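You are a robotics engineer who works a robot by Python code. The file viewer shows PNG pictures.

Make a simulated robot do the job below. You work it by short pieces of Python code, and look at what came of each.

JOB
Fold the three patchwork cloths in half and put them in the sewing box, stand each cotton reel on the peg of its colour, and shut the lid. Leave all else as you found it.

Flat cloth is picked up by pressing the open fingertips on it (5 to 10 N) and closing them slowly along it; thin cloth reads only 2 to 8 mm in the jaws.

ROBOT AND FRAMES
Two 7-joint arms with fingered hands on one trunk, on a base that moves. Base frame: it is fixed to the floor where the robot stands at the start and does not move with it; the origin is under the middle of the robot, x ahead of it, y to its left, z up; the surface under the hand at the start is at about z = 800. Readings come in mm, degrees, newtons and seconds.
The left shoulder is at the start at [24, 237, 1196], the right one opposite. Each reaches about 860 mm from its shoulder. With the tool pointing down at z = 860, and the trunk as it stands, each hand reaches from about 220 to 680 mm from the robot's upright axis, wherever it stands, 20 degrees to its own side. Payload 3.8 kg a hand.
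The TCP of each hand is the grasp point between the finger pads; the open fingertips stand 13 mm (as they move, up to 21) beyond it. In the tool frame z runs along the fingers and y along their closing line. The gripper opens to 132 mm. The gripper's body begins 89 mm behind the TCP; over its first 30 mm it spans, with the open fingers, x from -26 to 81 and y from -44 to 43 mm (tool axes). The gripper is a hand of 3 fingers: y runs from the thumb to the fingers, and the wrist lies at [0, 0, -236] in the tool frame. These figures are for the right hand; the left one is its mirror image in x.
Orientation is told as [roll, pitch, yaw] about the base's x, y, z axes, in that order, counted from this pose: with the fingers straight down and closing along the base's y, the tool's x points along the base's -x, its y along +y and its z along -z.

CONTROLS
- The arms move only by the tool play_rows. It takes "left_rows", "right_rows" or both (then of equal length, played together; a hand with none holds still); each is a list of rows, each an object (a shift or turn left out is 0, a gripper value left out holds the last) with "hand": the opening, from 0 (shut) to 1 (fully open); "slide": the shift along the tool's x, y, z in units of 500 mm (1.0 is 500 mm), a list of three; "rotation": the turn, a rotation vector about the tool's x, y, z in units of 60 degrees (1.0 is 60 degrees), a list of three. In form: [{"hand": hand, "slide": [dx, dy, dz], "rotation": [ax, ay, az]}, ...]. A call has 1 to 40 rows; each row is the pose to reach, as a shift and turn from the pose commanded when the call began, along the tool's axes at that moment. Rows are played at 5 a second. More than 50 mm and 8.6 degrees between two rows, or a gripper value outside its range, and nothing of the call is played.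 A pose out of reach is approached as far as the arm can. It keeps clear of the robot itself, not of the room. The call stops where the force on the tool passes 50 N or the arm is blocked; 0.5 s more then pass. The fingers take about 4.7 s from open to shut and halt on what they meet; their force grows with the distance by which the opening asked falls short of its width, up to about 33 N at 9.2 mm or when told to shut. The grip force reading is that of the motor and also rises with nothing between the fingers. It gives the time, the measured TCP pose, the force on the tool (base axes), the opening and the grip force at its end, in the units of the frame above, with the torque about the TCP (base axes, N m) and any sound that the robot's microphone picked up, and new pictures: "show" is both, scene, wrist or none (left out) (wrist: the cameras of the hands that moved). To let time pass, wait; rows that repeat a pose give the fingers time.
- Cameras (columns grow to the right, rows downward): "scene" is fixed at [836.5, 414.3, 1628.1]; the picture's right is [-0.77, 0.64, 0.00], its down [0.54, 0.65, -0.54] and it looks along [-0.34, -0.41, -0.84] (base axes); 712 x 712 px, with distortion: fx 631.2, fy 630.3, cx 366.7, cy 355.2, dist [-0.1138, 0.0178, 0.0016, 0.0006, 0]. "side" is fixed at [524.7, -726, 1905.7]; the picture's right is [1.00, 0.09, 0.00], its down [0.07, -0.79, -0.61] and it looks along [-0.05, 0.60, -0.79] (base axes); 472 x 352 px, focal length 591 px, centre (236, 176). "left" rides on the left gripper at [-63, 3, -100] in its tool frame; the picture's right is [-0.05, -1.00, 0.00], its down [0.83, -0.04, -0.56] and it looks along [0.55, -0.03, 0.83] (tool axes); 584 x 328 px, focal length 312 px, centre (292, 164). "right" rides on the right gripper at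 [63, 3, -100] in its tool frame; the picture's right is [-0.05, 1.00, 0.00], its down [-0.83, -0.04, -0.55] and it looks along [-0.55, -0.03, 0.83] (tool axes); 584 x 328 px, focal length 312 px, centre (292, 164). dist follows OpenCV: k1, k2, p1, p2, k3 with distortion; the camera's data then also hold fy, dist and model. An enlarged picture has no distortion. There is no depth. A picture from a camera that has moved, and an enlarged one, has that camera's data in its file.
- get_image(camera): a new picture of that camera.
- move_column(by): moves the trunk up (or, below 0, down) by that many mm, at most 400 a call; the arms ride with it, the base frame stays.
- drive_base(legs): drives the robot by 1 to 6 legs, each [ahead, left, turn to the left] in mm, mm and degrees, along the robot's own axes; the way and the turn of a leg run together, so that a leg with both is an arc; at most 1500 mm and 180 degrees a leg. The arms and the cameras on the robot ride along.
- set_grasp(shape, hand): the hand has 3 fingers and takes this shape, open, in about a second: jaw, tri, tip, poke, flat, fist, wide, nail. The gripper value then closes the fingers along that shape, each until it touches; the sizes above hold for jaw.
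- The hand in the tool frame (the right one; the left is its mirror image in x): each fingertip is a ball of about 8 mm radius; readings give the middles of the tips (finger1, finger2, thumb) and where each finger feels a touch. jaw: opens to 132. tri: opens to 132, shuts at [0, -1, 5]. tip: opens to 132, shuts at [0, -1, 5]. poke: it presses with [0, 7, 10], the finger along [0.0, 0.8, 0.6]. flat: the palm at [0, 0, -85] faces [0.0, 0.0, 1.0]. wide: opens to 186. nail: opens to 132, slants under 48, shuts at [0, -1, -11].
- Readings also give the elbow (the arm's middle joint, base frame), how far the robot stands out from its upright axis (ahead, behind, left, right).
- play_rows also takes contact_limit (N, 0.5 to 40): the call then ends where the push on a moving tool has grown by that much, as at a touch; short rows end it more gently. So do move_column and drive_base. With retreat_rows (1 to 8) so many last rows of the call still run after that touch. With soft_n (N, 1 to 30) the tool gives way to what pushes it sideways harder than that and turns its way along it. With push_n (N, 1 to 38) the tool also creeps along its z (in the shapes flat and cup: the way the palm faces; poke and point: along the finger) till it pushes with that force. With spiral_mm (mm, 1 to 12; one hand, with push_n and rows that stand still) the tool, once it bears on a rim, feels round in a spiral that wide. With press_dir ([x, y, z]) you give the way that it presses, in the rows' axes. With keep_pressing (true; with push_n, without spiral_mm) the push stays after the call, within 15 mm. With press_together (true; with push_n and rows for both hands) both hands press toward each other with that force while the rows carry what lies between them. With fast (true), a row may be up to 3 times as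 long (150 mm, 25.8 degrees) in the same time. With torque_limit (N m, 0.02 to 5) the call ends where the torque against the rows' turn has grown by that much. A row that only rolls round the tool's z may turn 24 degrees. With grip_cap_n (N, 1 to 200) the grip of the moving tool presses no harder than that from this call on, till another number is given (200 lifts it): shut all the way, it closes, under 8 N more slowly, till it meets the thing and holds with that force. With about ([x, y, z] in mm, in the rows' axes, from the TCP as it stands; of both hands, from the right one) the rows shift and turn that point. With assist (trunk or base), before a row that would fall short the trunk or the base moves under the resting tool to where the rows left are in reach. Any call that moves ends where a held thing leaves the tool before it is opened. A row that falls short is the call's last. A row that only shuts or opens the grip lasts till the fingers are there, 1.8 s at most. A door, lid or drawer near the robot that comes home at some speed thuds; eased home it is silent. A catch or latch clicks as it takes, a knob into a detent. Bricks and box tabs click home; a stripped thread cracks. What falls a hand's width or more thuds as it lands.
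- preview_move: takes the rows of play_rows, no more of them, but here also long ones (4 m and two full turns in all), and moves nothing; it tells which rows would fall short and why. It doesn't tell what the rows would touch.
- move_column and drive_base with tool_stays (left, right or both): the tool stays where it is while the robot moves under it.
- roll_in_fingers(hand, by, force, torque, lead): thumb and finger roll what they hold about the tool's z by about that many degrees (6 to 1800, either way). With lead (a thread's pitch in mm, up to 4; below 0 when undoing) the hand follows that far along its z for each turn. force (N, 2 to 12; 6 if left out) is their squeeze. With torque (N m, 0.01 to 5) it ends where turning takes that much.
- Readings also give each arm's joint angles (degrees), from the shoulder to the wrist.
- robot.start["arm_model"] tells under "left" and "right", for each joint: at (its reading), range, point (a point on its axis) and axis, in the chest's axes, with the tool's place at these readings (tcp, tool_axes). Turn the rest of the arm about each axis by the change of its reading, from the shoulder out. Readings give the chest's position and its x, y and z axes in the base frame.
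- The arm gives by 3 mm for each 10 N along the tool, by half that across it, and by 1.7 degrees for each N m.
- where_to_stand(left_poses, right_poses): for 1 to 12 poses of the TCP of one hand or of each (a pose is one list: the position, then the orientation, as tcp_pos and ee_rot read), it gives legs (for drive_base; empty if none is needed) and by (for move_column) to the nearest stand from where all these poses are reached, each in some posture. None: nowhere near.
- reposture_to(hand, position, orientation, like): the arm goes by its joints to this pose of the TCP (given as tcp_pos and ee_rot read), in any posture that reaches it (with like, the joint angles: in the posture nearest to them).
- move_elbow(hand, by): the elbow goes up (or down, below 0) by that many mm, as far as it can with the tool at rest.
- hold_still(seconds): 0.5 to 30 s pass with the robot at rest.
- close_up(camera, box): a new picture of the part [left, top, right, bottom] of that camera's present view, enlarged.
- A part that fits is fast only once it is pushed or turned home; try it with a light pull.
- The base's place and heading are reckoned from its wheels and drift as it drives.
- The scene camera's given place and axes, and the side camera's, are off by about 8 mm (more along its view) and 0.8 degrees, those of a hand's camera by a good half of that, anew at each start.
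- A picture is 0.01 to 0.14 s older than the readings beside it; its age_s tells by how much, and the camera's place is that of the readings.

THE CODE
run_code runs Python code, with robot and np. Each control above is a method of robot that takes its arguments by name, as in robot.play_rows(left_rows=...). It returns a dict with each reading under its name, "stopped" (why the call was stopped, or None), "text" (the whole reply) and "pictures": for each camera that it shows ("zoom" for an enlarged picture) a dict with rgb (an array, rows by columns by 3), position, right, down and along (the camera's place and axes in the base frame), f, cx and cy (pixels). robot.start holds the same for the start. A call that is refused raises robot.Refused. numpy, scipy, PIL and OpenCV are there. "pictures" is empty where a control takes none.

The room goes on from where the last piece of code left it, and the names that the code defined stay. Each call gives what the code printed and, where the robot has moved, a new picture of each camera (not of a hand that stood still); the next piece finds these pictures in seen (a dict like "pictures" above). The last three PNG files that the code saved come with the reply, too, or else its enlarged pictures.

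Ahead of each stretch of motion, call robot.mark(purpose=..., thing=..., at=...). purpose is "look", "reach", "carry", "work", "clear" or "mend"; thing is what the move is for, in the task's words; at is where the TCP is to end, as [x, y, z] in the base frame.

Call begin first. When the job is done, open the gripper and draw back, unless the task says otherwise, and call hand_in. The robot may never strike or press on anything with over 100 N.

Request:
begin()

```text
The code runs in /workdir/runs/start0.
time: 0.0
left_tcp_pos: [545.2, 268.0, 1028.3]
left_ee_rot: [-0.3, -0.2, -0.1]
left_contact_force: [0.0, 0.0, 0.0]
left_wrist_torque: [0.0, 0.0, 0.0]
left_gripper_width: 131.9
left_grasp_force: 0.1
left_shape: jaw
left_fingertips: [[-12.3, 74.3, 4.9], [12.2, 74.0, 5.1], [-0.4, -74.7, 4.7]]
left_joint angles: [84.5, 57.1, -58.2, 75.8, -91.0, 100.4, -53.7]
left_elbow: [292.2, 419.1, 1209.9]
right_tcp_pos: [417.4, -134.6, 973.5]
right_ee_rot: [-0.2, 0.1, 0.1]
right_contact_force: [0.0, 0.0, 0.0]
right_wrist_torque: [0.0, 0.0, 0.0]
right_gripper_width: 131.9
right_grasp_force: 0.1
right_shape: jaw
right_fingertips: [[11.9, 73.7, 5.2], [-11.6, 74.6, 5.0], [-0.1, -74.7, 4.1]]
right_joint angles: [83.7, 54.2, -65.7, 109.3, 90.8, -92.8, -17.8]
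right_elbow: [299.1, -407.9, 1195.9]
trunk travel left (down, up): [-482.0, 0.0]
robot x, y, heading: [-1.3, 1.7, 0.3]
stands out: [630.0, 280.0, 490.0, 470.0]
chest position: [-18.1, 0.2, 1183.3]
chest axes: [[0.9927, 0.0, -0.121], [0.0, 1.0, 0.0], [0.121, 0.0, 0.9927]]
at 0 s; pictures: scene, right, left, side
```

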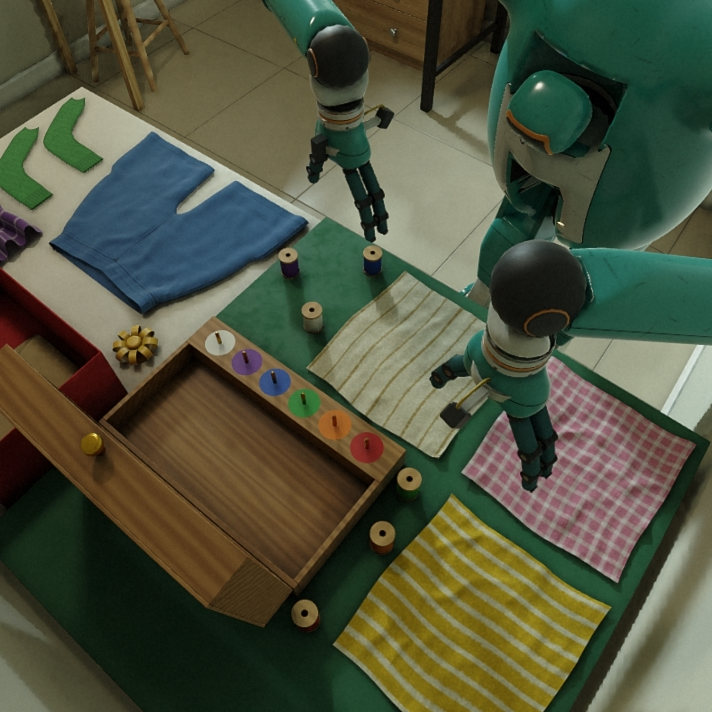

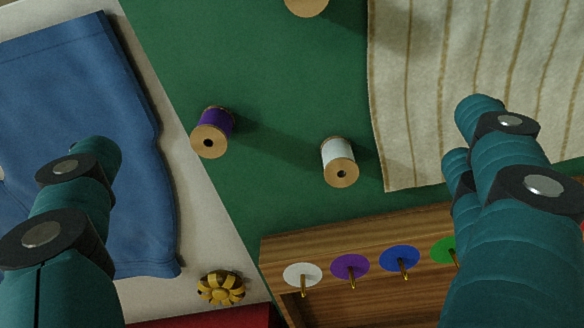

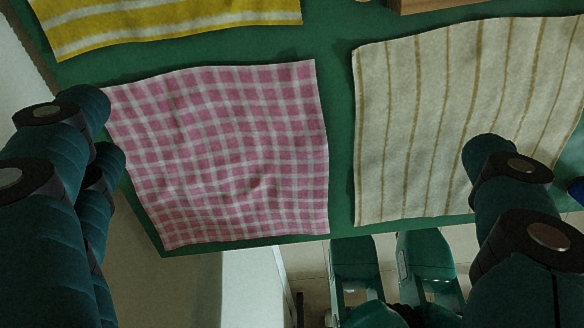

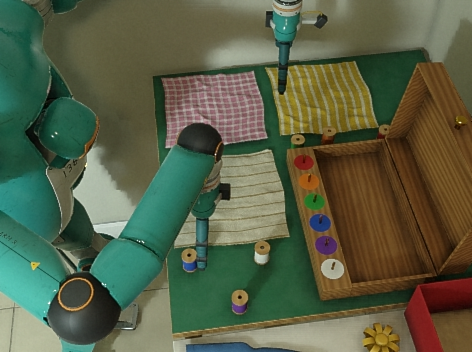

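```python
import numpy as np, cv2
from PIL import Image
print(robot.start.keys())
for k,v in robot.start['pictures'].items():
    print(k, {a:(b if a!='rgb' else b.shape) for a,b in v.items()})
print(robot.start['arm_model'])
r=robot.close_up(camera='scene', box=[170,220,450,500])
print(r['text'])
print({a:(b if a!='rgb' else b.shape) for a,b in r['pictures']['zoom'].items()})
Z1=r['pictures']['zoom']
r=robot.close_up(camera='scene', box=[240,430,520,710]); Z2=r['pictures']['zoom']
r=robot.close_up(camera='scene', box=[0,330,320,650]); Z3=r['pictures']['zoom']
```

```text
dict_keys(['stopped', 'text', 'time', 'left_tcp_pos', 'left_ee_rot', 'left_contact_force', 'left_wrist_torque', 'left_gripper_width', 'left_grasp_force', 'left_shape', 'left_fingertips', 'left_joint angles', 'left_elbow', 'right_tcp_pos', 'right_ee_rot', 'right_contact_force', 'right_wrist_torque', 'right_gripper_width', 'right_grasp_force', 'right_shape', 'right_fingertips', 'right_joint angles', 'right_elbow', 'trunk travel left (down, up)', 'robot x, y, heading', 'stands out', 'chest position', 'chest axes', 'pictures', 'arm_model'])
scene {'position': array([ 836.5,  414.3, 1628.1]), 'right': array([-0.7684,  0.6399,  0.    ]), 'down': array([ 0.5391,  0.6474, -0.5387]), 'along': array([-0.3448, -0.414 , -0.8425]), 'f': 631.2, 'cx': 366.7, 'cy': 355.2, 'fy': 630.3, 'dist': array([-0.1138,  0.0178,  0.0016,  0.0006,  0.    ]), 'model': 'radial', 'age_s': 0.1, 'rgb': (712, 712, 3)}
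right {'position': array([ 354.4, -131.8, 1073.9]), 'right': array([ 0.0477,  0.9988, -0.0048]), 'down': array([ 0.832 , -0.0371,  0.5534]), 'along': array([ 0.5526, -0.0305, -0.8329]), 'f': 311.9, 'cx': 292.0, 'cy': 164.0, 'age_s': 0.024, 'rgb': (328, 584, 3)}
left {'position': array([ 608.3,  273.4, 1128.4]), 'right': array([ 0.0517, -0.9987,  0.0059]), 'down': array([-0.8323, -0.0399,  0.5528]), 'along': array([-0.5518, -0.0335, -0.8333]), 'f': 311.9, 'cx': 292.0, 'cy': 164.0, 'age_s': 0.043, 'rgb': (328, 584, 3)}
side {'position': array([ 524.7, -726. , 1905.7]), 'right': array([0.9963, 0.0857, 0.    ]), 'down': array([ 0.0681, -0.7919, -0.6069]), 'along': array([-0.052 ,  0.6046, -0.7948]), 'f': 591.0, 'cx': 236.0, 'cy': 176.0, 'age_s': 0.101, 'rgb': (352, 472, 3)}
{'left': {'at': [84.51, 57.06, -58.2, 75.8, -91.05, 100.38, -53.67], 'range': [[-66.0, 170.0], [-23.0, 147.0], [-147.0, 147.0], [2.0, 144.0], [-164.0, 164.0], [-115.0, 115.0], [-172.0, 172.0]], 'point': [[20.0, 173.9, 0.0], [40.3, 237.5, 17.6], [114.2, 298.8, 29.2], [304.1, 419.3, 63.8], [394.3, 387.5, 92.0], [548.5, 269.3, 148.6], [555.4, 269.0, 94.0]], 'axis': [[0.0, -0.9553, -0.2955], [0.0956, -0.2942, 0.951], [-0.7639, -0.6342, -0.1194], [0.255, -0.1267, -0.9586], [-0.7621, 0.5839, -0.2799], [0.5904, 0.8041, 0.0698], [-0.1241, 0.005, 0.9923]], 'slides': [False, False, False, False, False, False, False], 'tcp': [577.9, 268.1, -85.9], 'tool_axes': [[-0.9923, 0.0026, -0.1241], [0.0032, 1.0, -0.0046], [0.1241, -0.005, -0.9923]]}, 'right': {'at': [83.7, 54.22, -65.68, 109.26, 90.79, -92.8, -17.78], 'range': [[-66.0, 170.0], [-23.0, 147.0], [-147.0, 147.0], [2.0, 144.0], [-164.0, 164.0], [-115.0, 115.0], [-172.0, 172.0]], 'point': [[20.0, -173.9, 0.0], [40.3, -237.5, 17.3], [117.0, -295.7, 26.5], [313.6, -407.8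, 51.3], [369.7, -326.2, 62.7], [429.5, -133.5, 79.1], [436.1, -133.8, 24.5]], 'axis': [[0.0, -0.9553, 0.2955], [-0.1097, -0.2937, -0.9496], [0.7934, -0.6013, 0.0943], [-0.1466, -0.0384, 0.9885], [0.2959, 0.9518, 0.0808], [0.9458, -0.3038, 0.1144], [0.1189, -0.0039, -0.9929]], 'slides': [False, False, False, False, False, False, False], 'tcp': [457.6, -134.5, -155.6], 'tool_axes': [[-0.9929, -0.0016, -0.1189], [-0.0011, 1.0, -0.0041], [0.1189, -0.0039, -0.9929]]}}
2.50 times; it has an f, cx and cy of its own
{'position': array([ 836.5,  414.3, 1628.1]), 'right': array([-0.7684,  0.6399,  0.    ]), 'down': array([ 0.5391,  0.6474, -0.5387]), 'along': array([-0.3448, -0.414 , -0.8425]), 'f': 1575.1, 'cx': 501.1, 'cy': 344.3, 'age_s': 0.1, 'rgb': (712, 712, 3)}
at 0 s; pictures: 002_zoom.png, 003_zoom.png, 004_zoom.png
```

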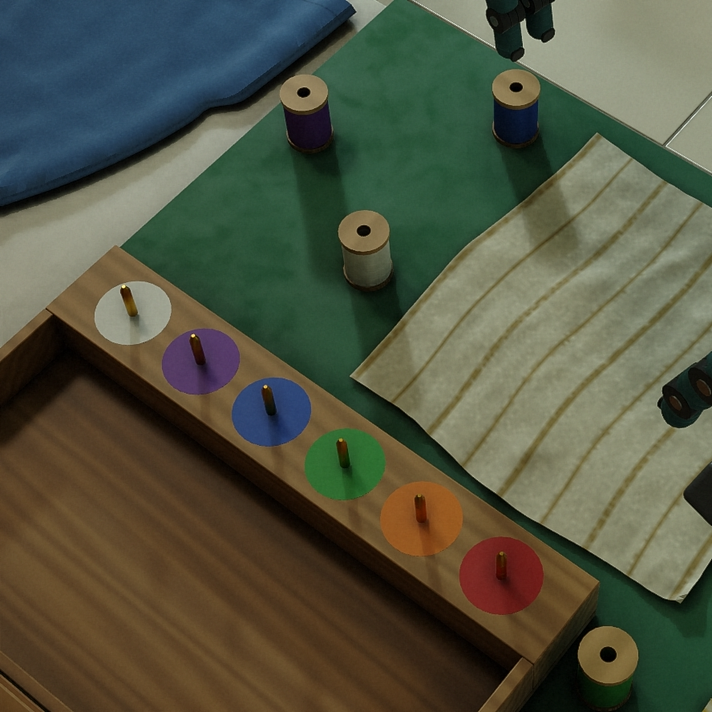

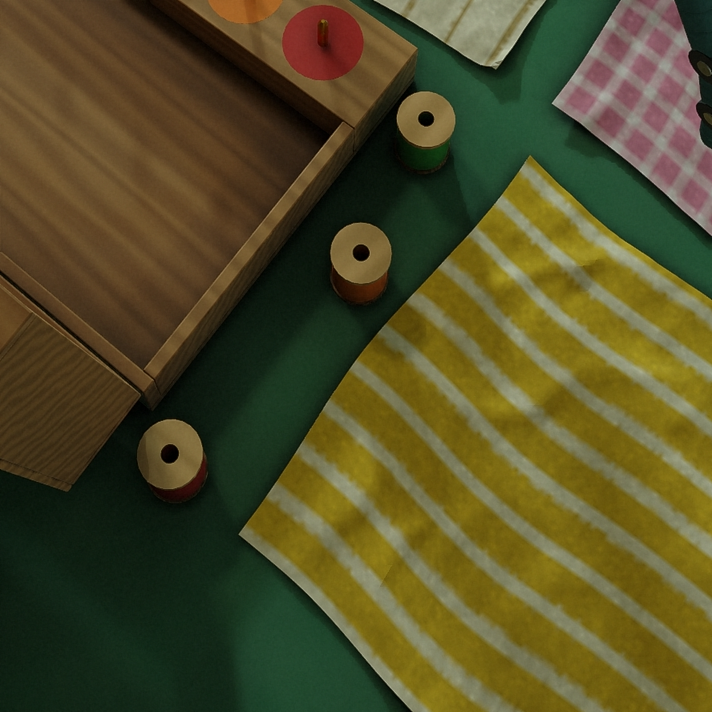

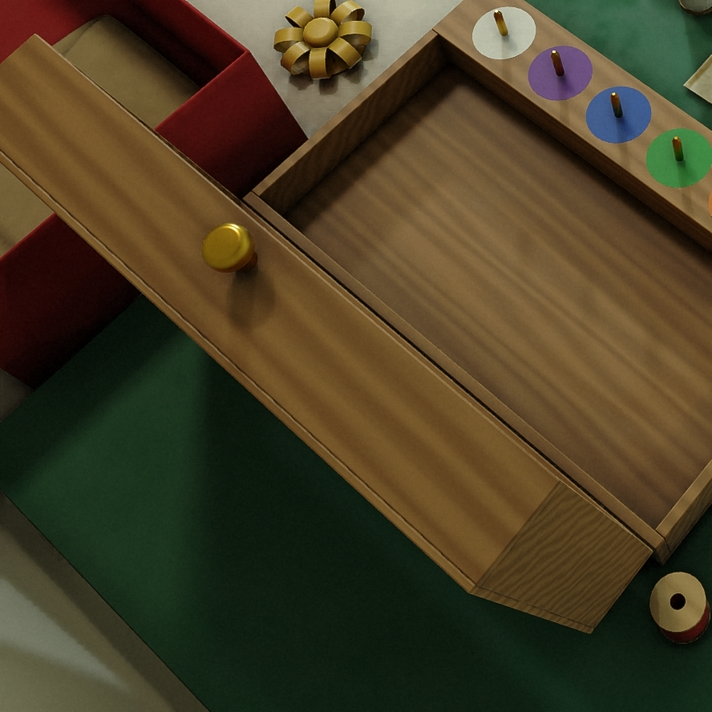

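```python
r=robot.close_up(camera='side', box=[270,40,472,320]); S1=r['pictures']['zoom']; print({a:(b if a!='rgb' else b.shape) for a,b in S1.items()})
r=robot.close_up(camera='side', box=[150,190,360,346]); S2=r['pictures']['zoom']; print({a:(b if a!='rgb' else b.shape) for a,b in S2.items()})
r=robot.close_up(camera='side', box=[145,45,400,235]); S3=r['pictures']['zoom']; print({a:(b if a!='rgb' else b.shape) for a,b in S3.items()})
```

```text
{'position': array([ 524.7, -726. , 1905.7]), 'right': array([0.9963, 0.0857, 0.    ]), 'down': array([ 0.0681, -0.7919, -0.6069]), 'along': array([-0.052 ,  0.6046, -0.7948]), 'f': 742.9, 'cx': 175.3, 'cy': 171.0, 'age_s': 0.101, 'rgb': (352, 472, 3)}
{'position': array([ 524.7, -726. , 1905.7]), 'right': array([0.9963, 0.0857, 0.    ]), 'down': array([ 0.0681, -0.7919, -0.6069]), 'along': array([-0.052 ,  0.6046, -0.7948]), 'f': 1328.3, 'cx': 193.3, 'cy': -30.8, 'age_s': 0.101, 'rgb': (352, 472, 3)}
{'position': array([ 524.7, -726. , 1905.7]), 'right': array([0.9963, 0.0857, 0.    ]), 'down': array([ 0.0681, -0.7919, -0.6069]), 'along': array([-0.052 ,  0.6046, -0.7948]), 'f': 1093.9, 'cx': 168.4, 'cy': 242.6, 'age_s': 0.101, 'rgb': (352, 472, 3)}
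at 0 s; pictures: 005_zoom.png, 006_zoom.png, 007_zoom.png
```

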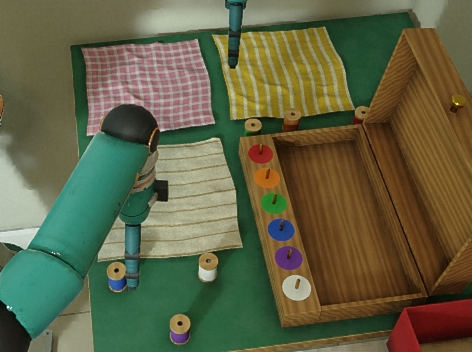

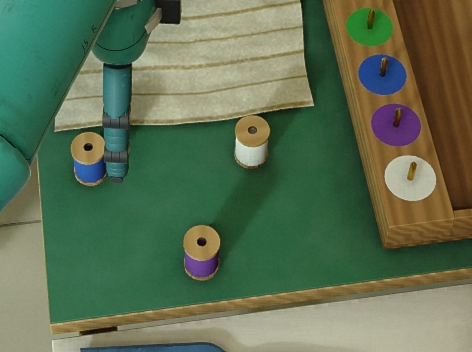

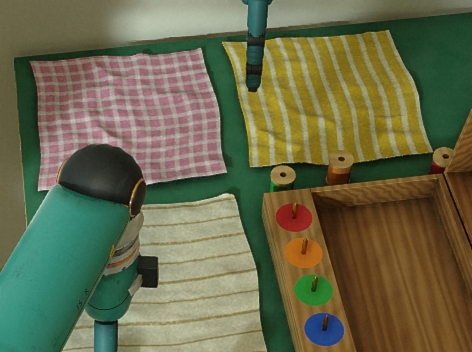

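```python
import numpy as np, cv2
from scipy.spatial.transform import Rotation as Rot
from scipy.optimize import least_squares
np.set_printoptions(precision=1, suppress=True, linewidth=150)
def Rc(c):
    R=np.array([c['right'],c['down'],c['along']],float)
    U,_,V=np.linalg.svd(R); return U@V
def Kc(c): return np.array([[c['f'],0,c['cx']],[0,c.get('fy',c['f']),c['cy']],[0,0,1.]])
def ray(c,u,v):
    if 'dist' in c and c['dist'] is not None:
        x,y=cv2.undistortPointsIter(np.array([[[u,v]]],float),Kc(c),np.array(c['dist'],float),None,None,(3,50,1e-9))[0,0]
    else:
        x=(u-c['cx'])/c['f']; y=(v-c['cy'])/c.get('fy',c['f'])
    d=Rc(c).T@np.array([x,y,1.]); return np.array(c['position'],float), d/np.linalg.norm(d)
def proj(c,P):
    P=np.atleast_2d(np.array(P,float)); q=(P-np.array(c['position']))@Rc(c).T
    d=np.array(c['dist'],float) if 'dist' in c and c['dist'] is not None else np.zeros(5)
    o,_=cv2.projectPoints(q.reshape(-1,1,3),np.zeros(3),np.zeros(3),Kc(c),d)
    o=o.reshape(-1,2); return o[0] if len(o)==1 else o
def onz(c,u,v,z):
    o,d=ray(c,u,v); return o+d*(z-o[2])/d[2]
def tri(obs):
    A=np.zeros((3,3)); b=np.zeros(3); rs=[]
    for c,u,v in obs:
        o,d=ray(c,u,v); M=np.eye(3)-np.outer(d,d); A+=M; b+=M@o; rs.append((M,o))
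    P=np.linalg.solve(A,b); return P, [round(float(np.linalg.norm(M@(P-o))),1) for M,o in rs]
P0=robot.start['pictures']; SC=P0['scene']; SD=P0['side']; RC0=P0['right']; LC0=P0['left']
T={}
T['purple']=[(Z1,304,92),(S2,202,242),(RC0,210,143)]
T['blue']=[(Z1,516,88),(S2,88,147)]
T['white']=[(Z1,363.5,230.5),(S2,252,130),(RC0,341.5,173.5)]
T['green']=[(Z1,608,654),(S3,282.5,175)]
T['orange']=[(Z2,361,252),(S3,341,159)]
T['red']=[(Z2,170,453),(S3,444,156)]
T['pegW']=[(Z1,133,313),(S2,410,177),(RC0,302,274)]
T['pegP']=[(Z1,201,361),(S2,396,125),(RC0,350,266)]
T['pegB']=[(Z1,271.5,411),(S2,382,74.5),(RC0,399,258)]
T['pegG']=[(Z1,344.5,464),(S2,369.5,26)]
T['pegO']=[(Z1,421.5,518),(S3,304,252)]
T['pegR']=[(Z1,501.5,575),(S3,294,217)]
T['pegWtip']=[(Z1,125,287),(S2,413,164),(RC0,304,296)]
T['pegPtip']=[(Z1,194,336),(S2,399,110),(RC0,353,288)]
T['pegBtip']=[(Z1,266,386),(S2,384.5,60),(RC0,404,279)]
T['cream_FR']=[(Z1,351,376),(S2,313,106),(RC0,385,192)]
T['cream_NR']=[(Z1,598,133),(S2,55,131)]
T['cream_FL']=[(Z1,681,601),(S3,233,194),(LC0,353,49)]
T['pink_FR']=[(Z2,553,103),(S3,226,173),(LC0,314,59)]
T['pink_FL']=[(SC,618,582),(S3,201,48),(LC0,101,88)]
T['pink_NL']=[(SC,696,445),(S3,30,61),(LC0,165,251)]
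T['pink_NR']=[(S3,38,190),(LC0,329,233)]
T['yel_NR']=[(Z2,530,155),(S3,250,167),(LC0,302,24)]
T['yel_NL']=[(SC,611,607),(S3,222,42),(LC0,57,62)]
T['yel_FR']=[(Z2,239,533),(S3,432,152)]
T['box_NR_top']=[(Z1,114,245),(S2,385,228)]
T['box_NL_top']=[(Z1,599,581),(S3,262,194)]
T['knob']=[(Z3,228,247),(S1,458,101)]
for k,v in T.items():
    P,e=tri(v); print(k,P,e)
print('yel_FL', onz(S3,388,30,802))
```

```text
purple [ 486.9 -211.2  836.7] [0.9, 1.2, 0.3]
blue [ 375.3 -124.8  835.4] [0.6, 0.6]
white [524.8 -94.8 836.4] [0.2, 0.3, 0.1]
green [592.6 210.9 834.5] [0.5, 0.5]
orange [668.2 244.3 835.4] [0.5, 0.5]
red [803.2 260.  836.6] [1.3, 1.3]
pegW [ 669.4 -134.1  837.7] [0.6, 1.8, 2.1]
pegP [657.3 -79.2 837.2] [0.5, 0.9, 0.8]
pegB [644.9 -24.5 837.4] [0.3, 0.5, 0.7]
pegG [632.9  31.2 838. ] [0.2, 0.2]
pegO [620.8  85.9 838.2] [0.1, 0.1]
pegR [608.  140.5 837.1] [0.1, 0.1]
pegWtip [ 669.2 -134.   865.2] [0.9, 0.2, 0.8]
pegPtip [657.2 -79.6 865.1] [1.2, 0.3, 1.3]
pegBtip [644.5 -25.9 864.5] [1.3, 0.6, 1.7]
cream_FR [582.4 -37.6 794.3] [0.8, 0.4, 0.5]
cream_NR [334.6 -86.  793.3] [1.3, 1.3]
cream_FL [530.9 204.6 797.8] [1.9, 0.7, 2.5]
pink_FR [519.4 242.4 795.7] [1.6, 0.5, 2.0]
pink_FL [470.  484.3 790. ] [3.8, 3.5, 6.9]
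pink_NL [221.1 441.1 795.8] [3.4, 5.0, 8.0]
pink_NR [269.  196.2 793.7] [3.7, 3.7]
yel_NR [551.6 256.7 795. ] [2.2, 1.0, 2.9]
yel_NL [502.1 502.9 797.6] [3.2, 5.2, 7.7]
yel_FR [797.7 304.  795.4] [1.0, 1.0]
box_NR_top [ 649.1 -184.6  836.5] [1.5, 1.5]
box_NL_top [567.8 176.5 834.3] [1.0, 1.0]
knob [ 880.    60.8 1090.5] [0.8, 0.8]
yel_FL [744.5 538.9 802. ]
at 0 s; pictures: none, as the robot has not moved
```

```python
def zoom(cam,box):
    return robot.close_up(camera=cam,box=box)['pictures']['zoom']
def save(img,name,scale=1):
    im=Image.fromarray(img)
    if scale!=1: im=im.resize((int(im.width*scale),int(im.height*scale)),Image.LANCZOS)
    im.save(name)
S4=zoom('side',[330,50,472,156]); S5=zoom('side',[310,200,472,321]); Z4=zoom('scene',[180,500,360,680])
def bright(img,g=0.7): return (255*(img/255.)**g).astype(np.uint8)
save(bright(S4['rgb']),'a.png',2); save(bright(S5['rgb']),'b.png',2); save(bright(Z4['rgb']),'c.png')
```

```text
at 0 s; pictures: a.png, b.png, c.png
```

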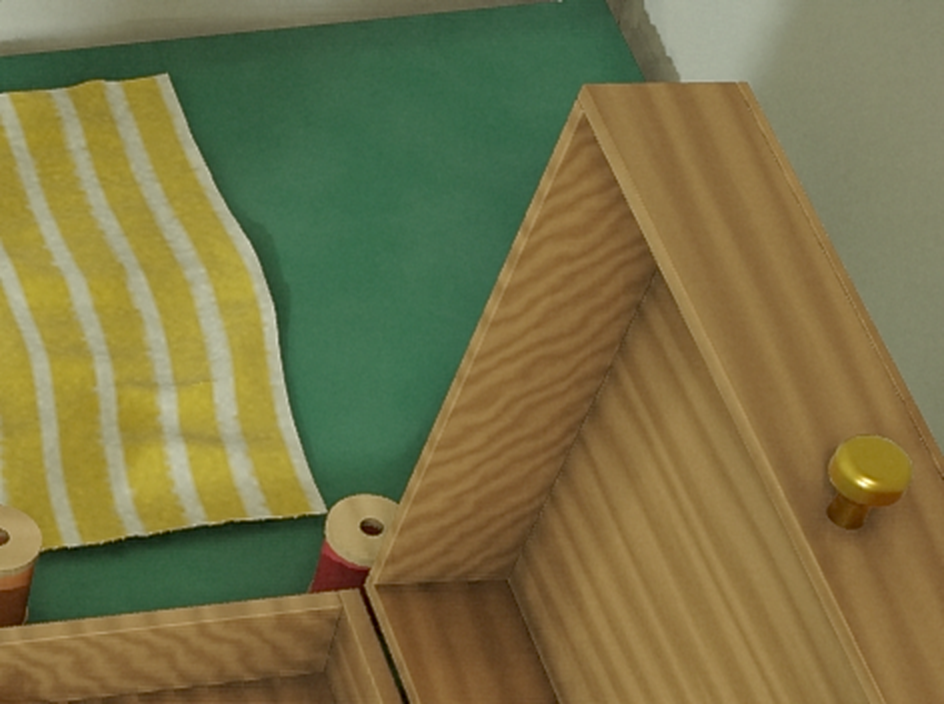

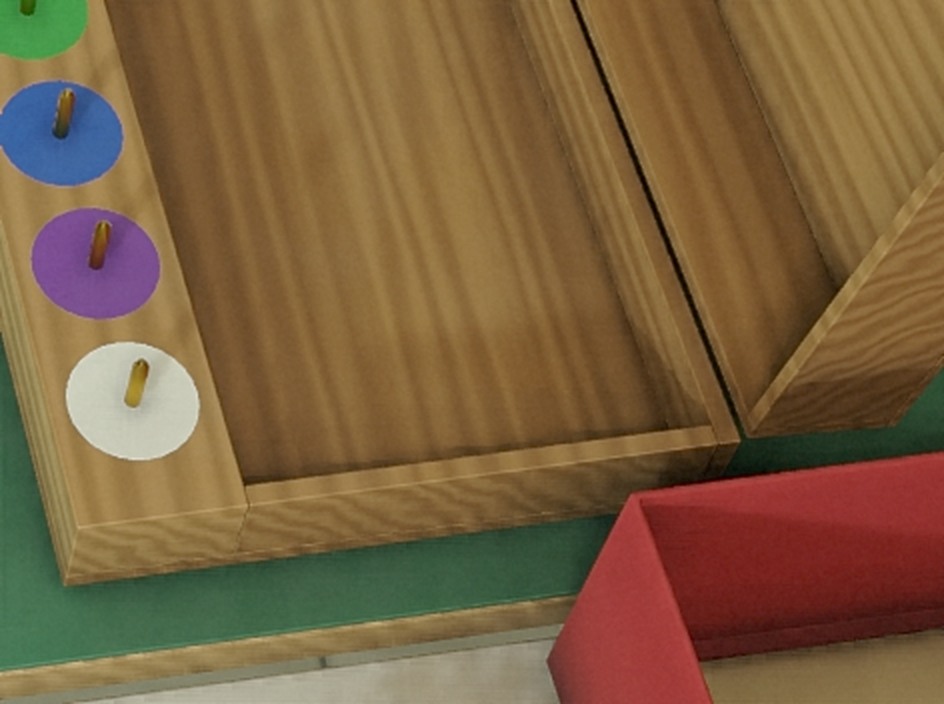

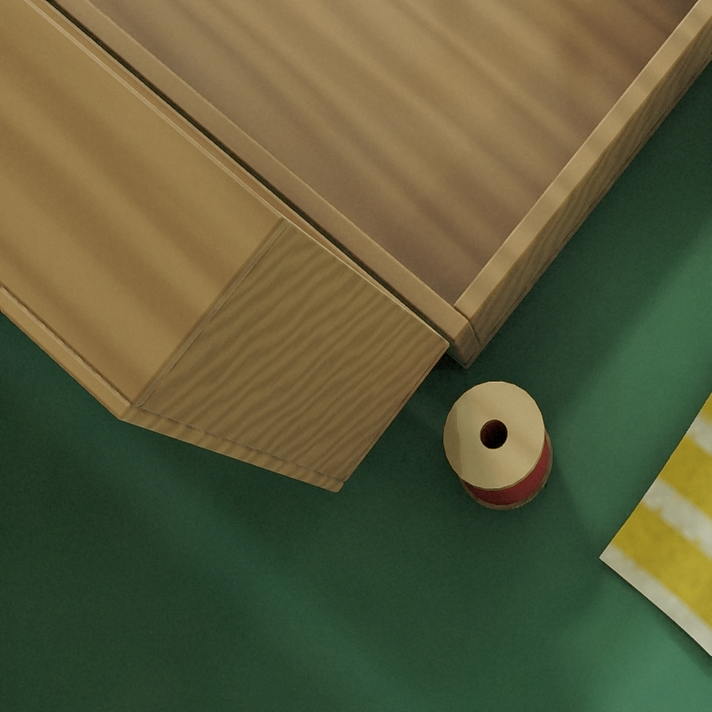

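```python
B={}
B['box_BL_top']=[(Z4,474,338),(S4,358/2,588/2)]
B['lid_hingeL']=[(Z4,449,343),(S4,368/2,580/2)]
B['lid_frontL_rim']=[(Z4,284,215),(S4,582/2,86/2)]
B['lid_frontL_top']=[(Z4,121,419),(S4,748/2,83/2)]
B['box_BR_top']=[(Z3,243,198),(S5,740/2,441/2)]
B['shelf_R']=[(Z1,47,309),(S5,248/2,505/2)]
B['box_NR_top']=[(Z1,114,245),(S5,79/2,527/2)]
B['knobtop']=[(Z3,227,247),(S4,870/2,463/2)]
B['red']=[(Z4,494,434),(S4,372/2,526/2)]
BP={}
for k,v in B.items():
    P,e=tri(v); BP[k]=P; print(k,P,e)
pegs=np.array([tri(T[k])[0] for k in ['pegW','pegP','pegB','pegG','pegO','pegR']])
ey=pegs[-1]-pegs[0]; ey[2]=0; ey/=np.linalg.norm(ey); ex=np.array([ey[1],-ey[0],0])
print('ex',ex*1000,'yaw',np.degrees(np.arctan2(ex[1],ex[0])))
O=pegs.mean(0); print(O)
def tobox(P): return np.array([(P-O)@ex,(P-O)@ey,P[2]])
for k,P in BP.items(): print(k,tobox(P))
for k in T: print(k,tobox(tri(T[k])[0]))
print('lid back top',tobox(onz(Z4,338,492,820)))
print('floor corner',tobox(onz(Z3,455,67,802)), 'base corner', tobox(onz(S5,65/2,585/2,795)))
print('red box corner', onz(S5,636/2,495/2,900), tri([(S5,636/2,495/2),(Z3,250,51)]))
print('knob base', tobox(tri([(Z3,248,258),(S4,845/2,515/2)])[0]))
# reel sizes
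for c,a,b,z in [(Z4,(444,434),(545,434),836),(Z4,(481,434),(508,434),836),(Z1,(338,231),(389,231),836)]:
    print(np.linalg.norm(onz(c,*a,z)-onz(c,*b,z)))
```

```text
box_BL_top [794.7 231.2 835.9] [2.8, 2.8]
lid_hingeL [799.6 229.4 841.8] [0.1, 0.1]
lid_frontL_rim [ 822.   235.7 1071.3] [1.1, 1.1]
lid_frontL_top [ 876.   248.1 1065.8] [0.8, 0.8]
box_BR_top [ 878.3 -131.7  839.4] [0.8, 0.8]
shelf_R [ 708.4 -169.6  837.4] [0.8, 0.8]
box_NR_top [ 651.3 -183.5  838.5] [0.2, 0.2]
knobtop [ 880.    61.3 1091.5] [1.1, 1.1]
red [804.4 259.9 837.2] [0.3, 0.3]
ex [975.9 218.2   0. ] yaw 12.605681805906732
[638.9   3.3 837.6]
box_BL_top [201.8 188.4 835.9]
lid_hingeL [206.2 185.6 841.8]
lid_frontL_rim [ 229.4  186.8 1071.3]
lid_frontL_top [ 284.9  187.1 1065.8]
box_BR_top [ 204.1 -184.   839.4]
shelf_R [  30.1 -183.9  837.4]
box_NR_top [ -28.7 -185.   838.5]
knobtop [ 248.     3.9 1091.5]
red [217.5 214.3 837.2]
purple [-195.1 -176.2  836.7]
blue [-285.2  -67.5  835.4]
white [-132.8  -70.8  836.4]
green [  0.1 212.7 834.5]
orange [ 81.2 228.8 835.4]
red [216.3 214.6 836.6]
pegW [  -0.2 -140.8  837.7]
pegP [ -0.  -84.5 837.2]
pegB [ -0.2 -28.4 837.4]
pegG [  0.3  28.5 838. ]
pegO [  0.3  84.6 838.2]
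pegR [ -0.2 140.6 837.1]
pegWtip [  -0.4 -140.6  865.2]
pegPtip [ -0.2 -84.9 865.1]
pegBtip [ -0.9 -29.7 864.5]
cream_FR [-64.  -27.6 794.3]
cream_NR [-316.4  -20.8  793.3]
cream_FL [-61.5 220.  797.8]
pink_FR [-64.4 259.4 795.7]
pink_FL [-59.9 506.2 790. ]
pink_NL [-312.2  518.4  795.8]
pink_NR [-318.9  269.   793.7]
yel_NR [-29.9 266.4 795. ]
yel_NL [-24.5 517.4 797.6]
yel_FR [220.6 258.7 795.4]
box_NR_top [ -31.  -185.6  836.5]
box_NL_top [-31.6 184.5 834.3]
knob [ 247.9    3.4 1090.5]
lid back top [260.1 182.8 820. ]
floor corner [  31.7 -170.   802. ] base corner [ -28.4 -185.8  795. ]
red box corner [ 823.2 -188.1  900. ] (array([ 822. , -187.5,  899.3]), [1.4, 1.4])
knob base [ 245.2    2.5 1071.8]
32.125620861336316
8.588037259960071
31.91049268368158
at 0 s; pictures: none, as the robot has not moved
```

```python
def bx(x,y,z): return np.array([O[0],O[1],0])+x*ex+y*ey+np.array([0,0,z])
YAW=np.degrees(np.arctan2(ex[1],ex[0]))
def pose(P,yaw,roll=0,pitch=0): return [float(P[0]),float(P[1]),float(P[2]),roll,pitch,yaw]
def wts(L=None,R=None):
    kw={}
    if L: kw['left_poses']=L
    if R: kw['right_poses']=R
    r=robot.where_to_stand(**kw); return r['text']
y9=YAW+90
print('cream',wts([pose(bx(-190,180,815),y9)],[pose(bx(-190,10,815),y9)]))
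print('box far',wts([pose(bx(165,85,825),y9)],[pose(bx(165,-85,825),y9)]))
print('cream+box',wts([pose(bx(-190,180,815),y9),pose(bx(165,85,825),y9)],[pose(bx(-190,10,815),y9),pose(bx(165,-85,825),y9)]))
print('pink',wts([pose(bx(-190,470,815),y9)],[pose(bx(-190,300,815),y9)]))
print('yellow',wts([pose(bx(97,470,815),y9)],[pose(bx(97,300,815),y9)]))
print('all',wts([pose(bx(97,470,815),y9),pose(bx(-190,470,815),y9),pose(bx(165,85,825),y9)],[pose(bx(97,300,815),y9),pose(bx(-190,300,815),y9),pose(bx(165,-85,825),y9)]))
print('knob',wts(None,[pose(bx(248,0,1090),YAW)]))
print('table edge', tobox(onz(SC,327,218,795)), tobox(onz(SC,709,441,795)), tobox(onz(SD,153,76,795)), tobox(onz(SD,172,333,795)), tobox(onz(SD,422,49,795)))
S6=zoom('side',[0,100,260,352]); Z5=zoom('scene',[400,60,712,372]); 
save(bright(S6['rgb']),'a.png',2); save(bright(Z5['rgb']),'b.png'); save(bright(LC0['rgb']),'c.png',2)
```

```text
cream legs: []
by: 0.0
box far legs: None
by: None
cream+box legs: None
by: None
pink legs: [[75.0, 75.0, 0.0]]
by: -100.0
yellow legs: [[150.0, 75.0, 0.0], [0.0, 0.0, 15.0]]
by: -100.0
all legs: None
by: None
knob legs: [[150.0, 75.0, 0.0], [0.0, 0.0, 60.0]]
by: 0.0
table edge [-332.1 -207.5  795. ] [-330.7  529.   795. ] [-334.8  522.3  795. ] [-333.8 -214.4  795. ] [424.7 531.1 795. ]
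at 0 s; pictures: scene, side, a.png, b.png, c.png
```

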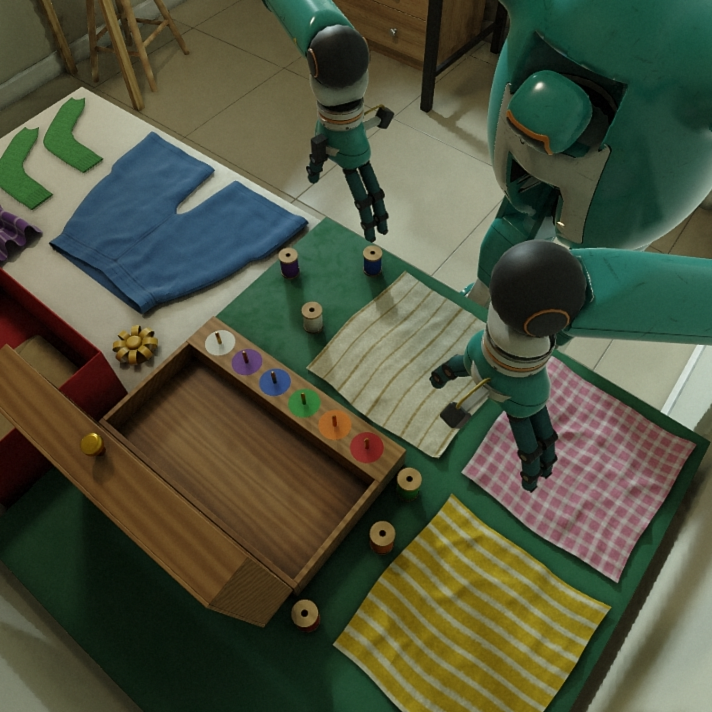

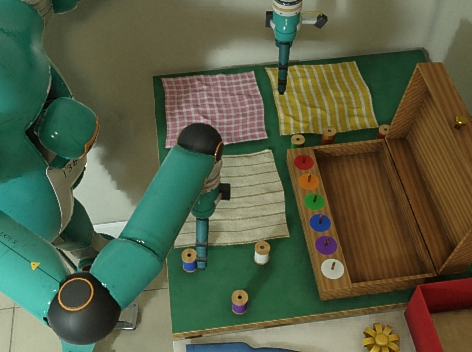

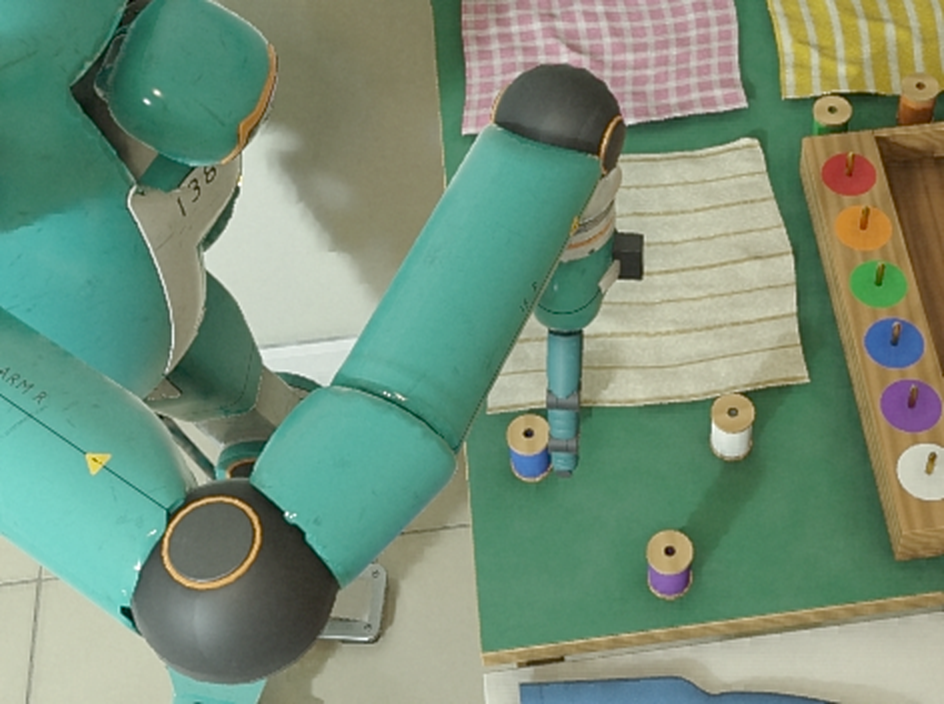

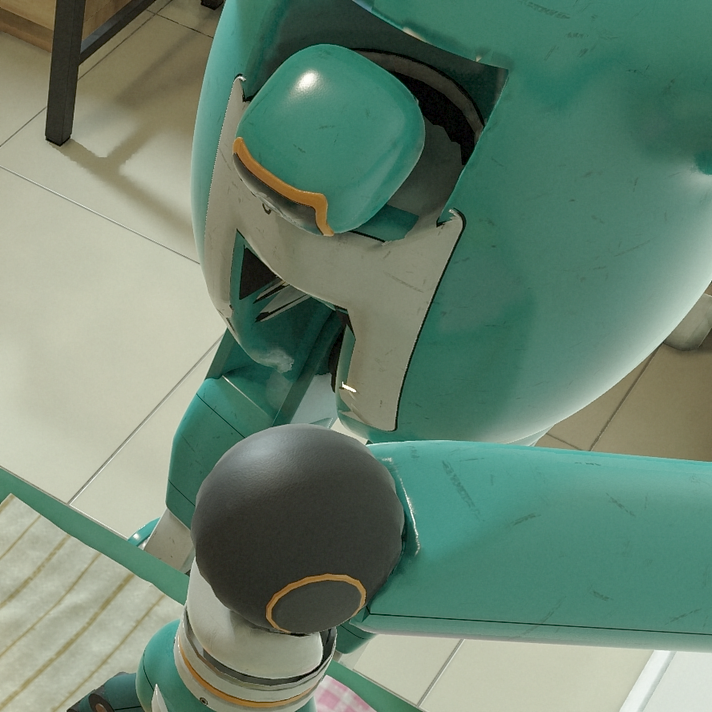

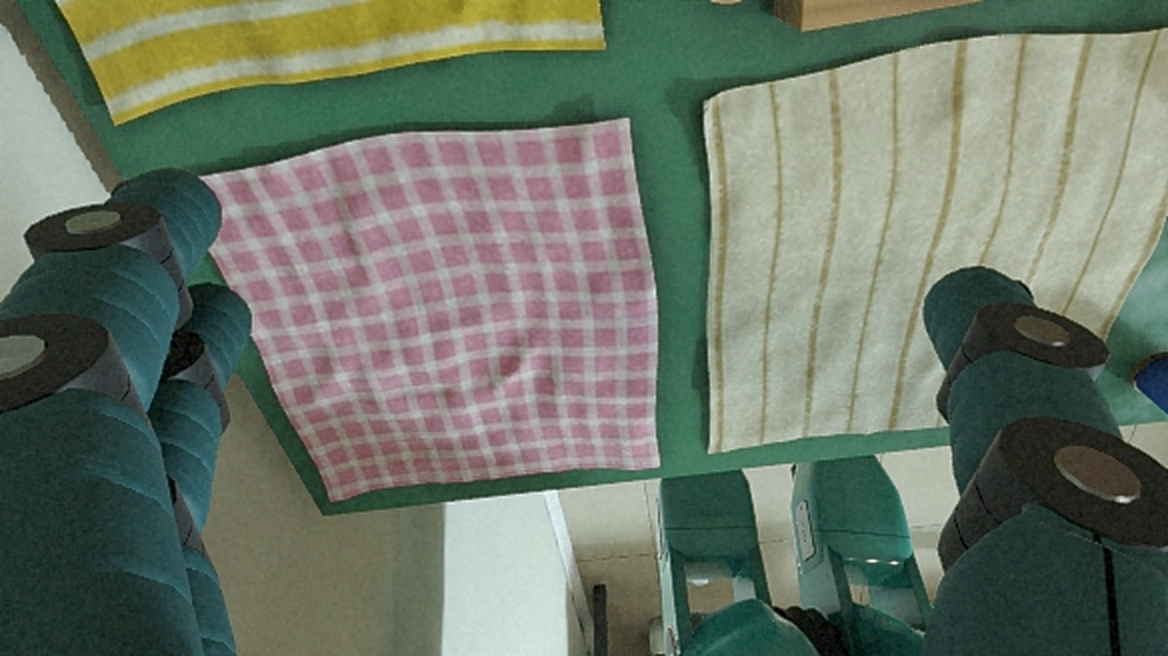

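```python
Z6=zoom('scene',[532,330,712,510]); Z7=zoom('scene',[472,472,712,712]); S7=zoom('side',[40,0,300,194])
save(bright(Z6['rgb']),'a.png'); save(bright(Z7['rgb']),'b.png'); save(bright(S7['rgb']),'c.png',2)
print('robot axis in box', tobox(np.array([0,0,0.])))
print('skirt side', tobox(onz(S6,300/2,375/2,0)), tobox(onz(S6,460/2,355/2,0)))
print('skirt scene', tobox(onz(SC,665,405,0)), tobox(onz(SC,700,355,0)))
print('skirt left', tobox(onz(LC0,565/2,520/2,0)), tobox(onz(LC0,590/2,630/2,0)))
R0=np.diag([-1.,1,-1])
def Rtool(rpy): return Rot.from_euler('xyz',rpy,degrees=True).as_matrix()@R0
def rpy_of(R): return Rot.from_matrix(R@R0.T).as_euler('xyz',degrees=True)
def Rz(a): return Rot.from_euler('z',a,degrees=True).as_matrix()
def Rax(ax,a): return Rot.from_rotvec(np.array(ax,float)/np.linalg.norm(ax)*np.radians(a)).as_matrix()
def Rt(yaw,tilt=0):  # tilt>0: fingers point away from the robot (along box x)
    return Rax(ey,-tilt)@Rz(yaw)@R0
def poseR(P,R): return [float(a) for a in P]+[float(a) for a in rpy_of(R)]
print(Rtool(robot.start['right_ee_rot'])@np.array([-0.55,-0.03,0.83])*100, RC0['along']*100)
print(Rt(y9,30)[:,2]*100)
for x,z,t in [(60,825,0),(100,825,0),(130,825,0),(165,825,15),(165,825,30),(180,920,20),(180,920,35),(180,920,50)]:
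    for yy in (y9,y9-180):
        print(x,z,t,round(yy),wts([poseR(bx(x,85,z),Rt(yy,t))],[poseR(bx(x,-85,z),Rt(yy,t))]).replace('\n',' '))
```

```text
robot axis in box [-624.2  136.2    0. ]
skirt side [-594.   546.3    0. ] [-377.8  549.3    0. ]
skirt scene [-946.6  535.9    0. ] [-1186.9   556.4    -0. ]
skirt left [-1320.6   545.3     0. ] [-1856.    564.3     0. ]
[ 54.9  -3.2 -83.1] [ 55.3  -3.  -83.3]
[ 48.8  10.9 -86.6]
60 825 0 103 legs: [[150.0, 75.0, 0.0]] by: -100.0
60 825 0 -77 legs: [[150.0, 75.0, 0.0]] by: -100.0
100 825 0 103 legs: [[150.0, 0.0, 0.0]] by: -100.0
100 825 0 -77 legs: [[150.0, 0.0, 0.0]] by: -100.0
130 825 0 103 legs: [[150.0, 0.0, 0.0]] by: -100.0
130 825 0 -77 legs: [[150.0, 0.0, 0.0]] by: -100.0
165 825 15 103 legs: [[150.0, 0.0, 0.0]] by: -100.0
165 825 15 -77 legs: [[150.0, 0.0, 0.0]] by: -100.0
165 825 30 103 legs: [[150.0, 75.0, 0.0]] by: -100.0
165 825 30 -77 legs: [[150.0, 75.0, 0.0]] by: -100.0
180 920 20 103 legs: [[150.0, 0.0, 0.0]] by: -100.0
180 920 20 -77 legs: [[150.0, 0.0, 0.0]] by: -100.0
180 920 35 103 legs: [[150.0, 0.0, 0.0]] by: -100.0
180 920 35 -77 legs: [[150.0, 0.0, 0.0]] by: -100.0
180 920 50 103 legs: [[150.0, 0.0, 0.0]] by: -100.0
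180 920 50 -77 legs: [[150.0, 0.0, 0.0]] by: -100.0
at 0 s; pictures: scene, side, a.png, b.png, c.png
```

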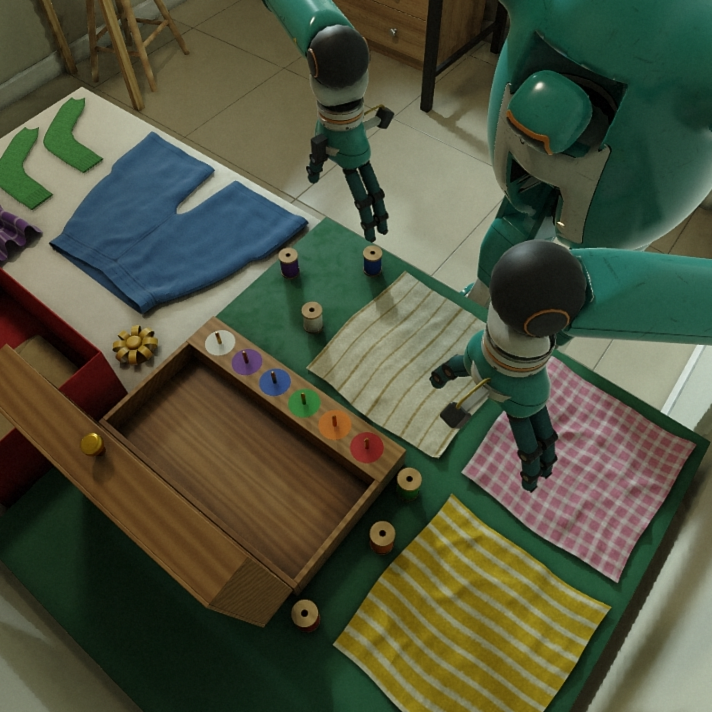

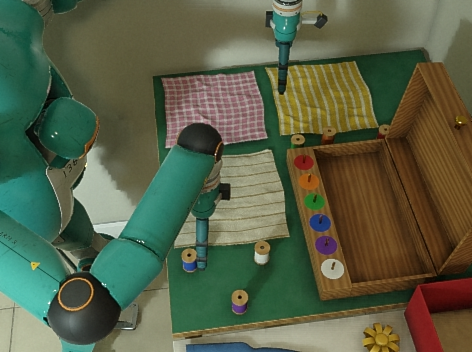

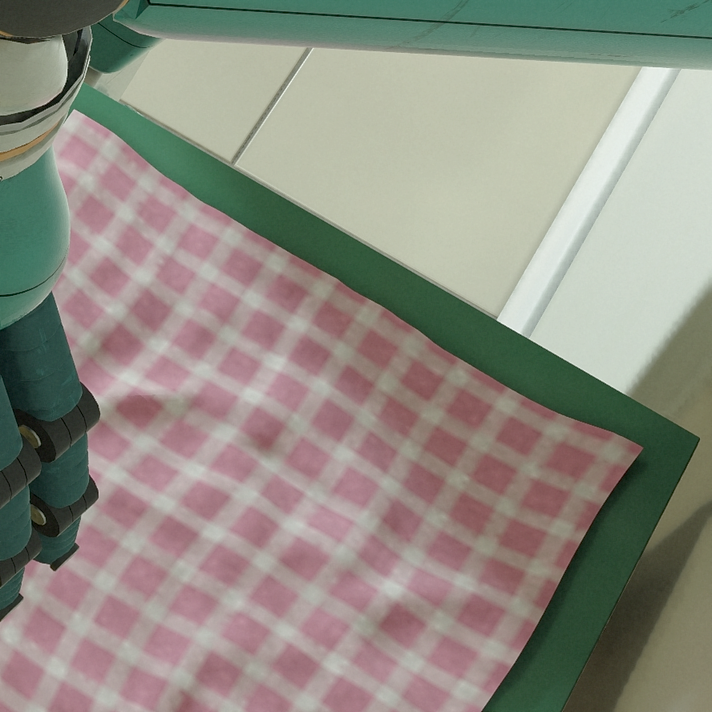

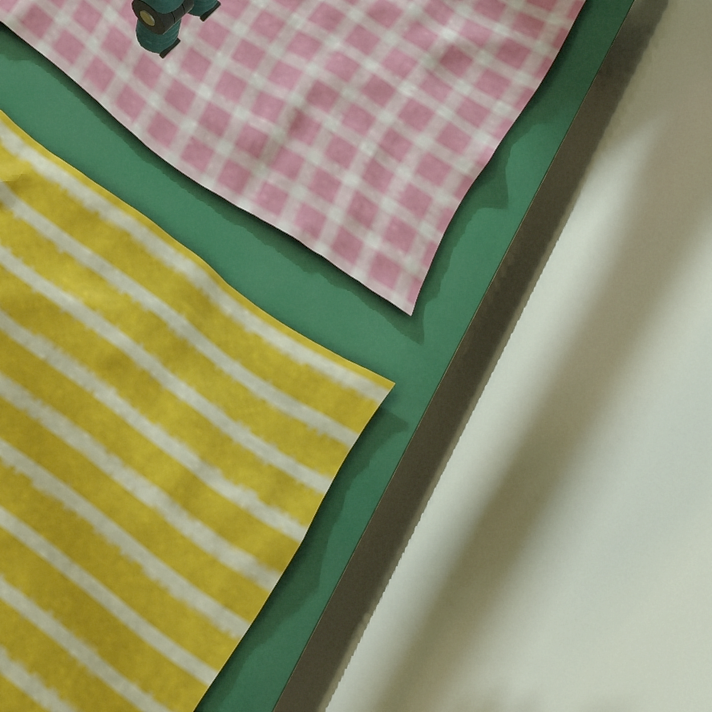

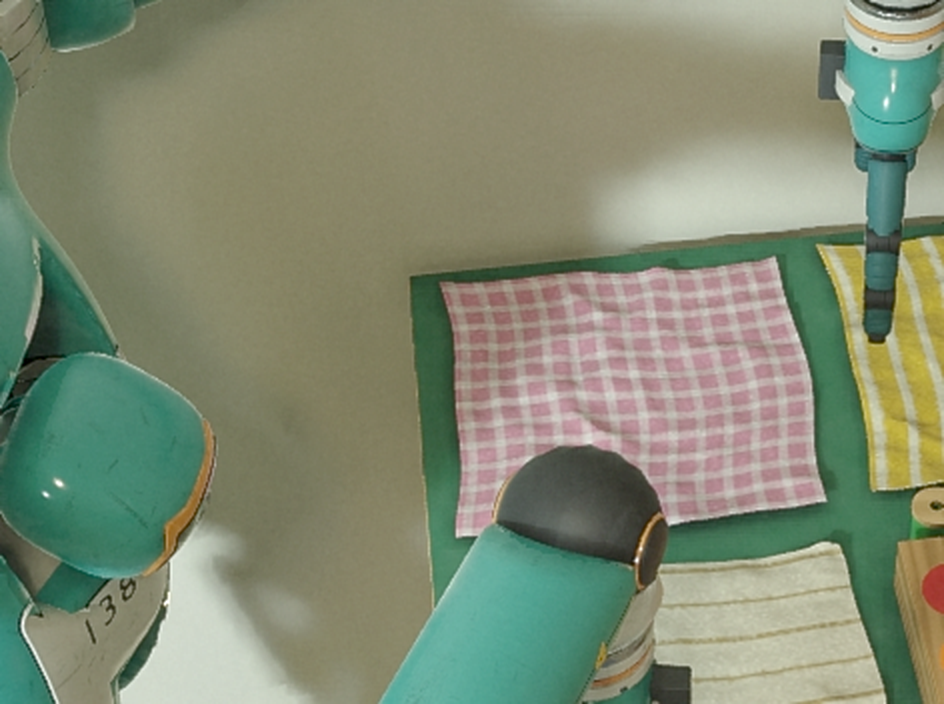

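```python
AM=robot.start['arm_model']
ST=robot.start
def fk_chest(hand,q):
    m=AM[hand]; R=np.eye(3); t=np.zeros(3); pts=[]
    for i in range(7):
        p=R@np.array(m['point'][i])+t; a=R@np.array(m['axis'][i]); pts.append(p)
        Ri=Rax(a,q[i]-m['at'][i]); R=Ri@R; t=Ri@(t-p)+p
    return R@np.array(m['tcp'])+t, R@np.array(m['tool_axes']).T, pts
def chest_of(st): return np.array(st['chest position']), np.array(st['chest axes']).T
def fk(hand,q,ch):
    p,R,pts=fk_chest(hand,q); c,C=ch
    return c+C@p, C@R, [c+C@x for x in pts]
for h in ('left','right'):
    p,R,pts=fk(h,ST[h+'_joint angles'],chest_of(ST)); print(h,p,ST[h+'_tcp_pos'],rpy_of(R),pts[1],pts[3],ST[h+'_elbow'],pts[5])
def cur(h,st=None):
    st=st or ST; return np.array(st[h+'_tcp_pos'],float), Rtool(st[h+'_ee_rot'])
def mkrow(p0,Rr0,p,R,hand=None):
    d={'slide':[float(a) for a in Rr0.T@(p-p0)/500.],'rotation':[float(a) for a in np.degrees(Rot.from_matrix(Rr0.T@R).as_rotvec())/60.]}
    if hand is not None: d['hand']=float(hand)
    return d
p0,Rr0=cur('left'); p1,Rr1=cur('right')
r=robot.preview_move(left_rows=[mkrow(p0,Rr0,bx(-190,170,860),Rt(y9-180))], right_rows=[mkrow(p1,Rr1,bx(-190,20,860),Rt(y9))])
print(r)
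r=robot.preview_move(left_rows=[mkrow(p0,Rr0,bx(-190,170,860),Rt(y9))], right_rows=[mkrow(p1,Rr1,bx(-190,20,860),Rt(y9-180))])
print(r['text'])
print('head', tobox(tri([(Z5,325,235),(S6,268/2,60/2)])[0]), tri([(Z5,238,142),(S6,228/2,160/2)]))
```

```text
left [ 545.   268.6 1028.1] [545.2, 268.0, 1028.3] [-0.3 -0.1 -0.1] [  24.   237.7 1195.9] [ 291.4  419.7 1209.9] [292.2, 419.1, 1209.9] [ 544.4  269.9 1264.5]
right [ 417.  -134.1  973.3] [417.4, -134.6, 973.5] [-0.2  0.1  0.2] [  24.  -237.3 1195.6] [ 299.5 -407.5 1196.2] [299.1, -407.9, 1195.9] [ 417.6 -133.1 1209.7]
{'stopped': None, 'text': 'every row is in reach\nleft fingertips at the last pose, as now bent (base frame): [[491.0, 132.0, 855.0], [486.0, 156.0, 855.0], [343.0, 112.0, 856.0]]\nright fingertips at the last pose, as now bent (base frame): [[380.0, -46.0, 855.0], [374.0, -23.0, 855.0], [522.0, -2.0, 856.0]]', 'every row is in reach': '', 'left fingertips at the last pose, as now bent (base frame)': [[491.0, 132.0, 855.0], [486.0, 156.0, 855.0], [343.0, 112.0, 856.0]], 'right fingertips at the last pose, as now bent (base frame)': [[380.0, -46.0, 855.0], [374.0, -23.0, 855.0], [522.0, -2.0, 856.0]], 'pictures': {}}
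every row is in reach
left fingertips at the last pose, as now bent (base frame): [[341.0, 124.0, 855.0], [347.0, 100.0, 855.0], [489.0, 144.0, 856.0]]
right fingertips at the last pose, as now bent (base frame): [[519.0, 9.0, 855.0], [524.0, -14.0, 855.0], [376.0, -35.0, 856.0]]
head [-436.2  129.8 1049.1] (array([ 176.9,  -58.9, 1058.2]), [4.2, 4.2])
at 0 s; pictures: scene, side
```

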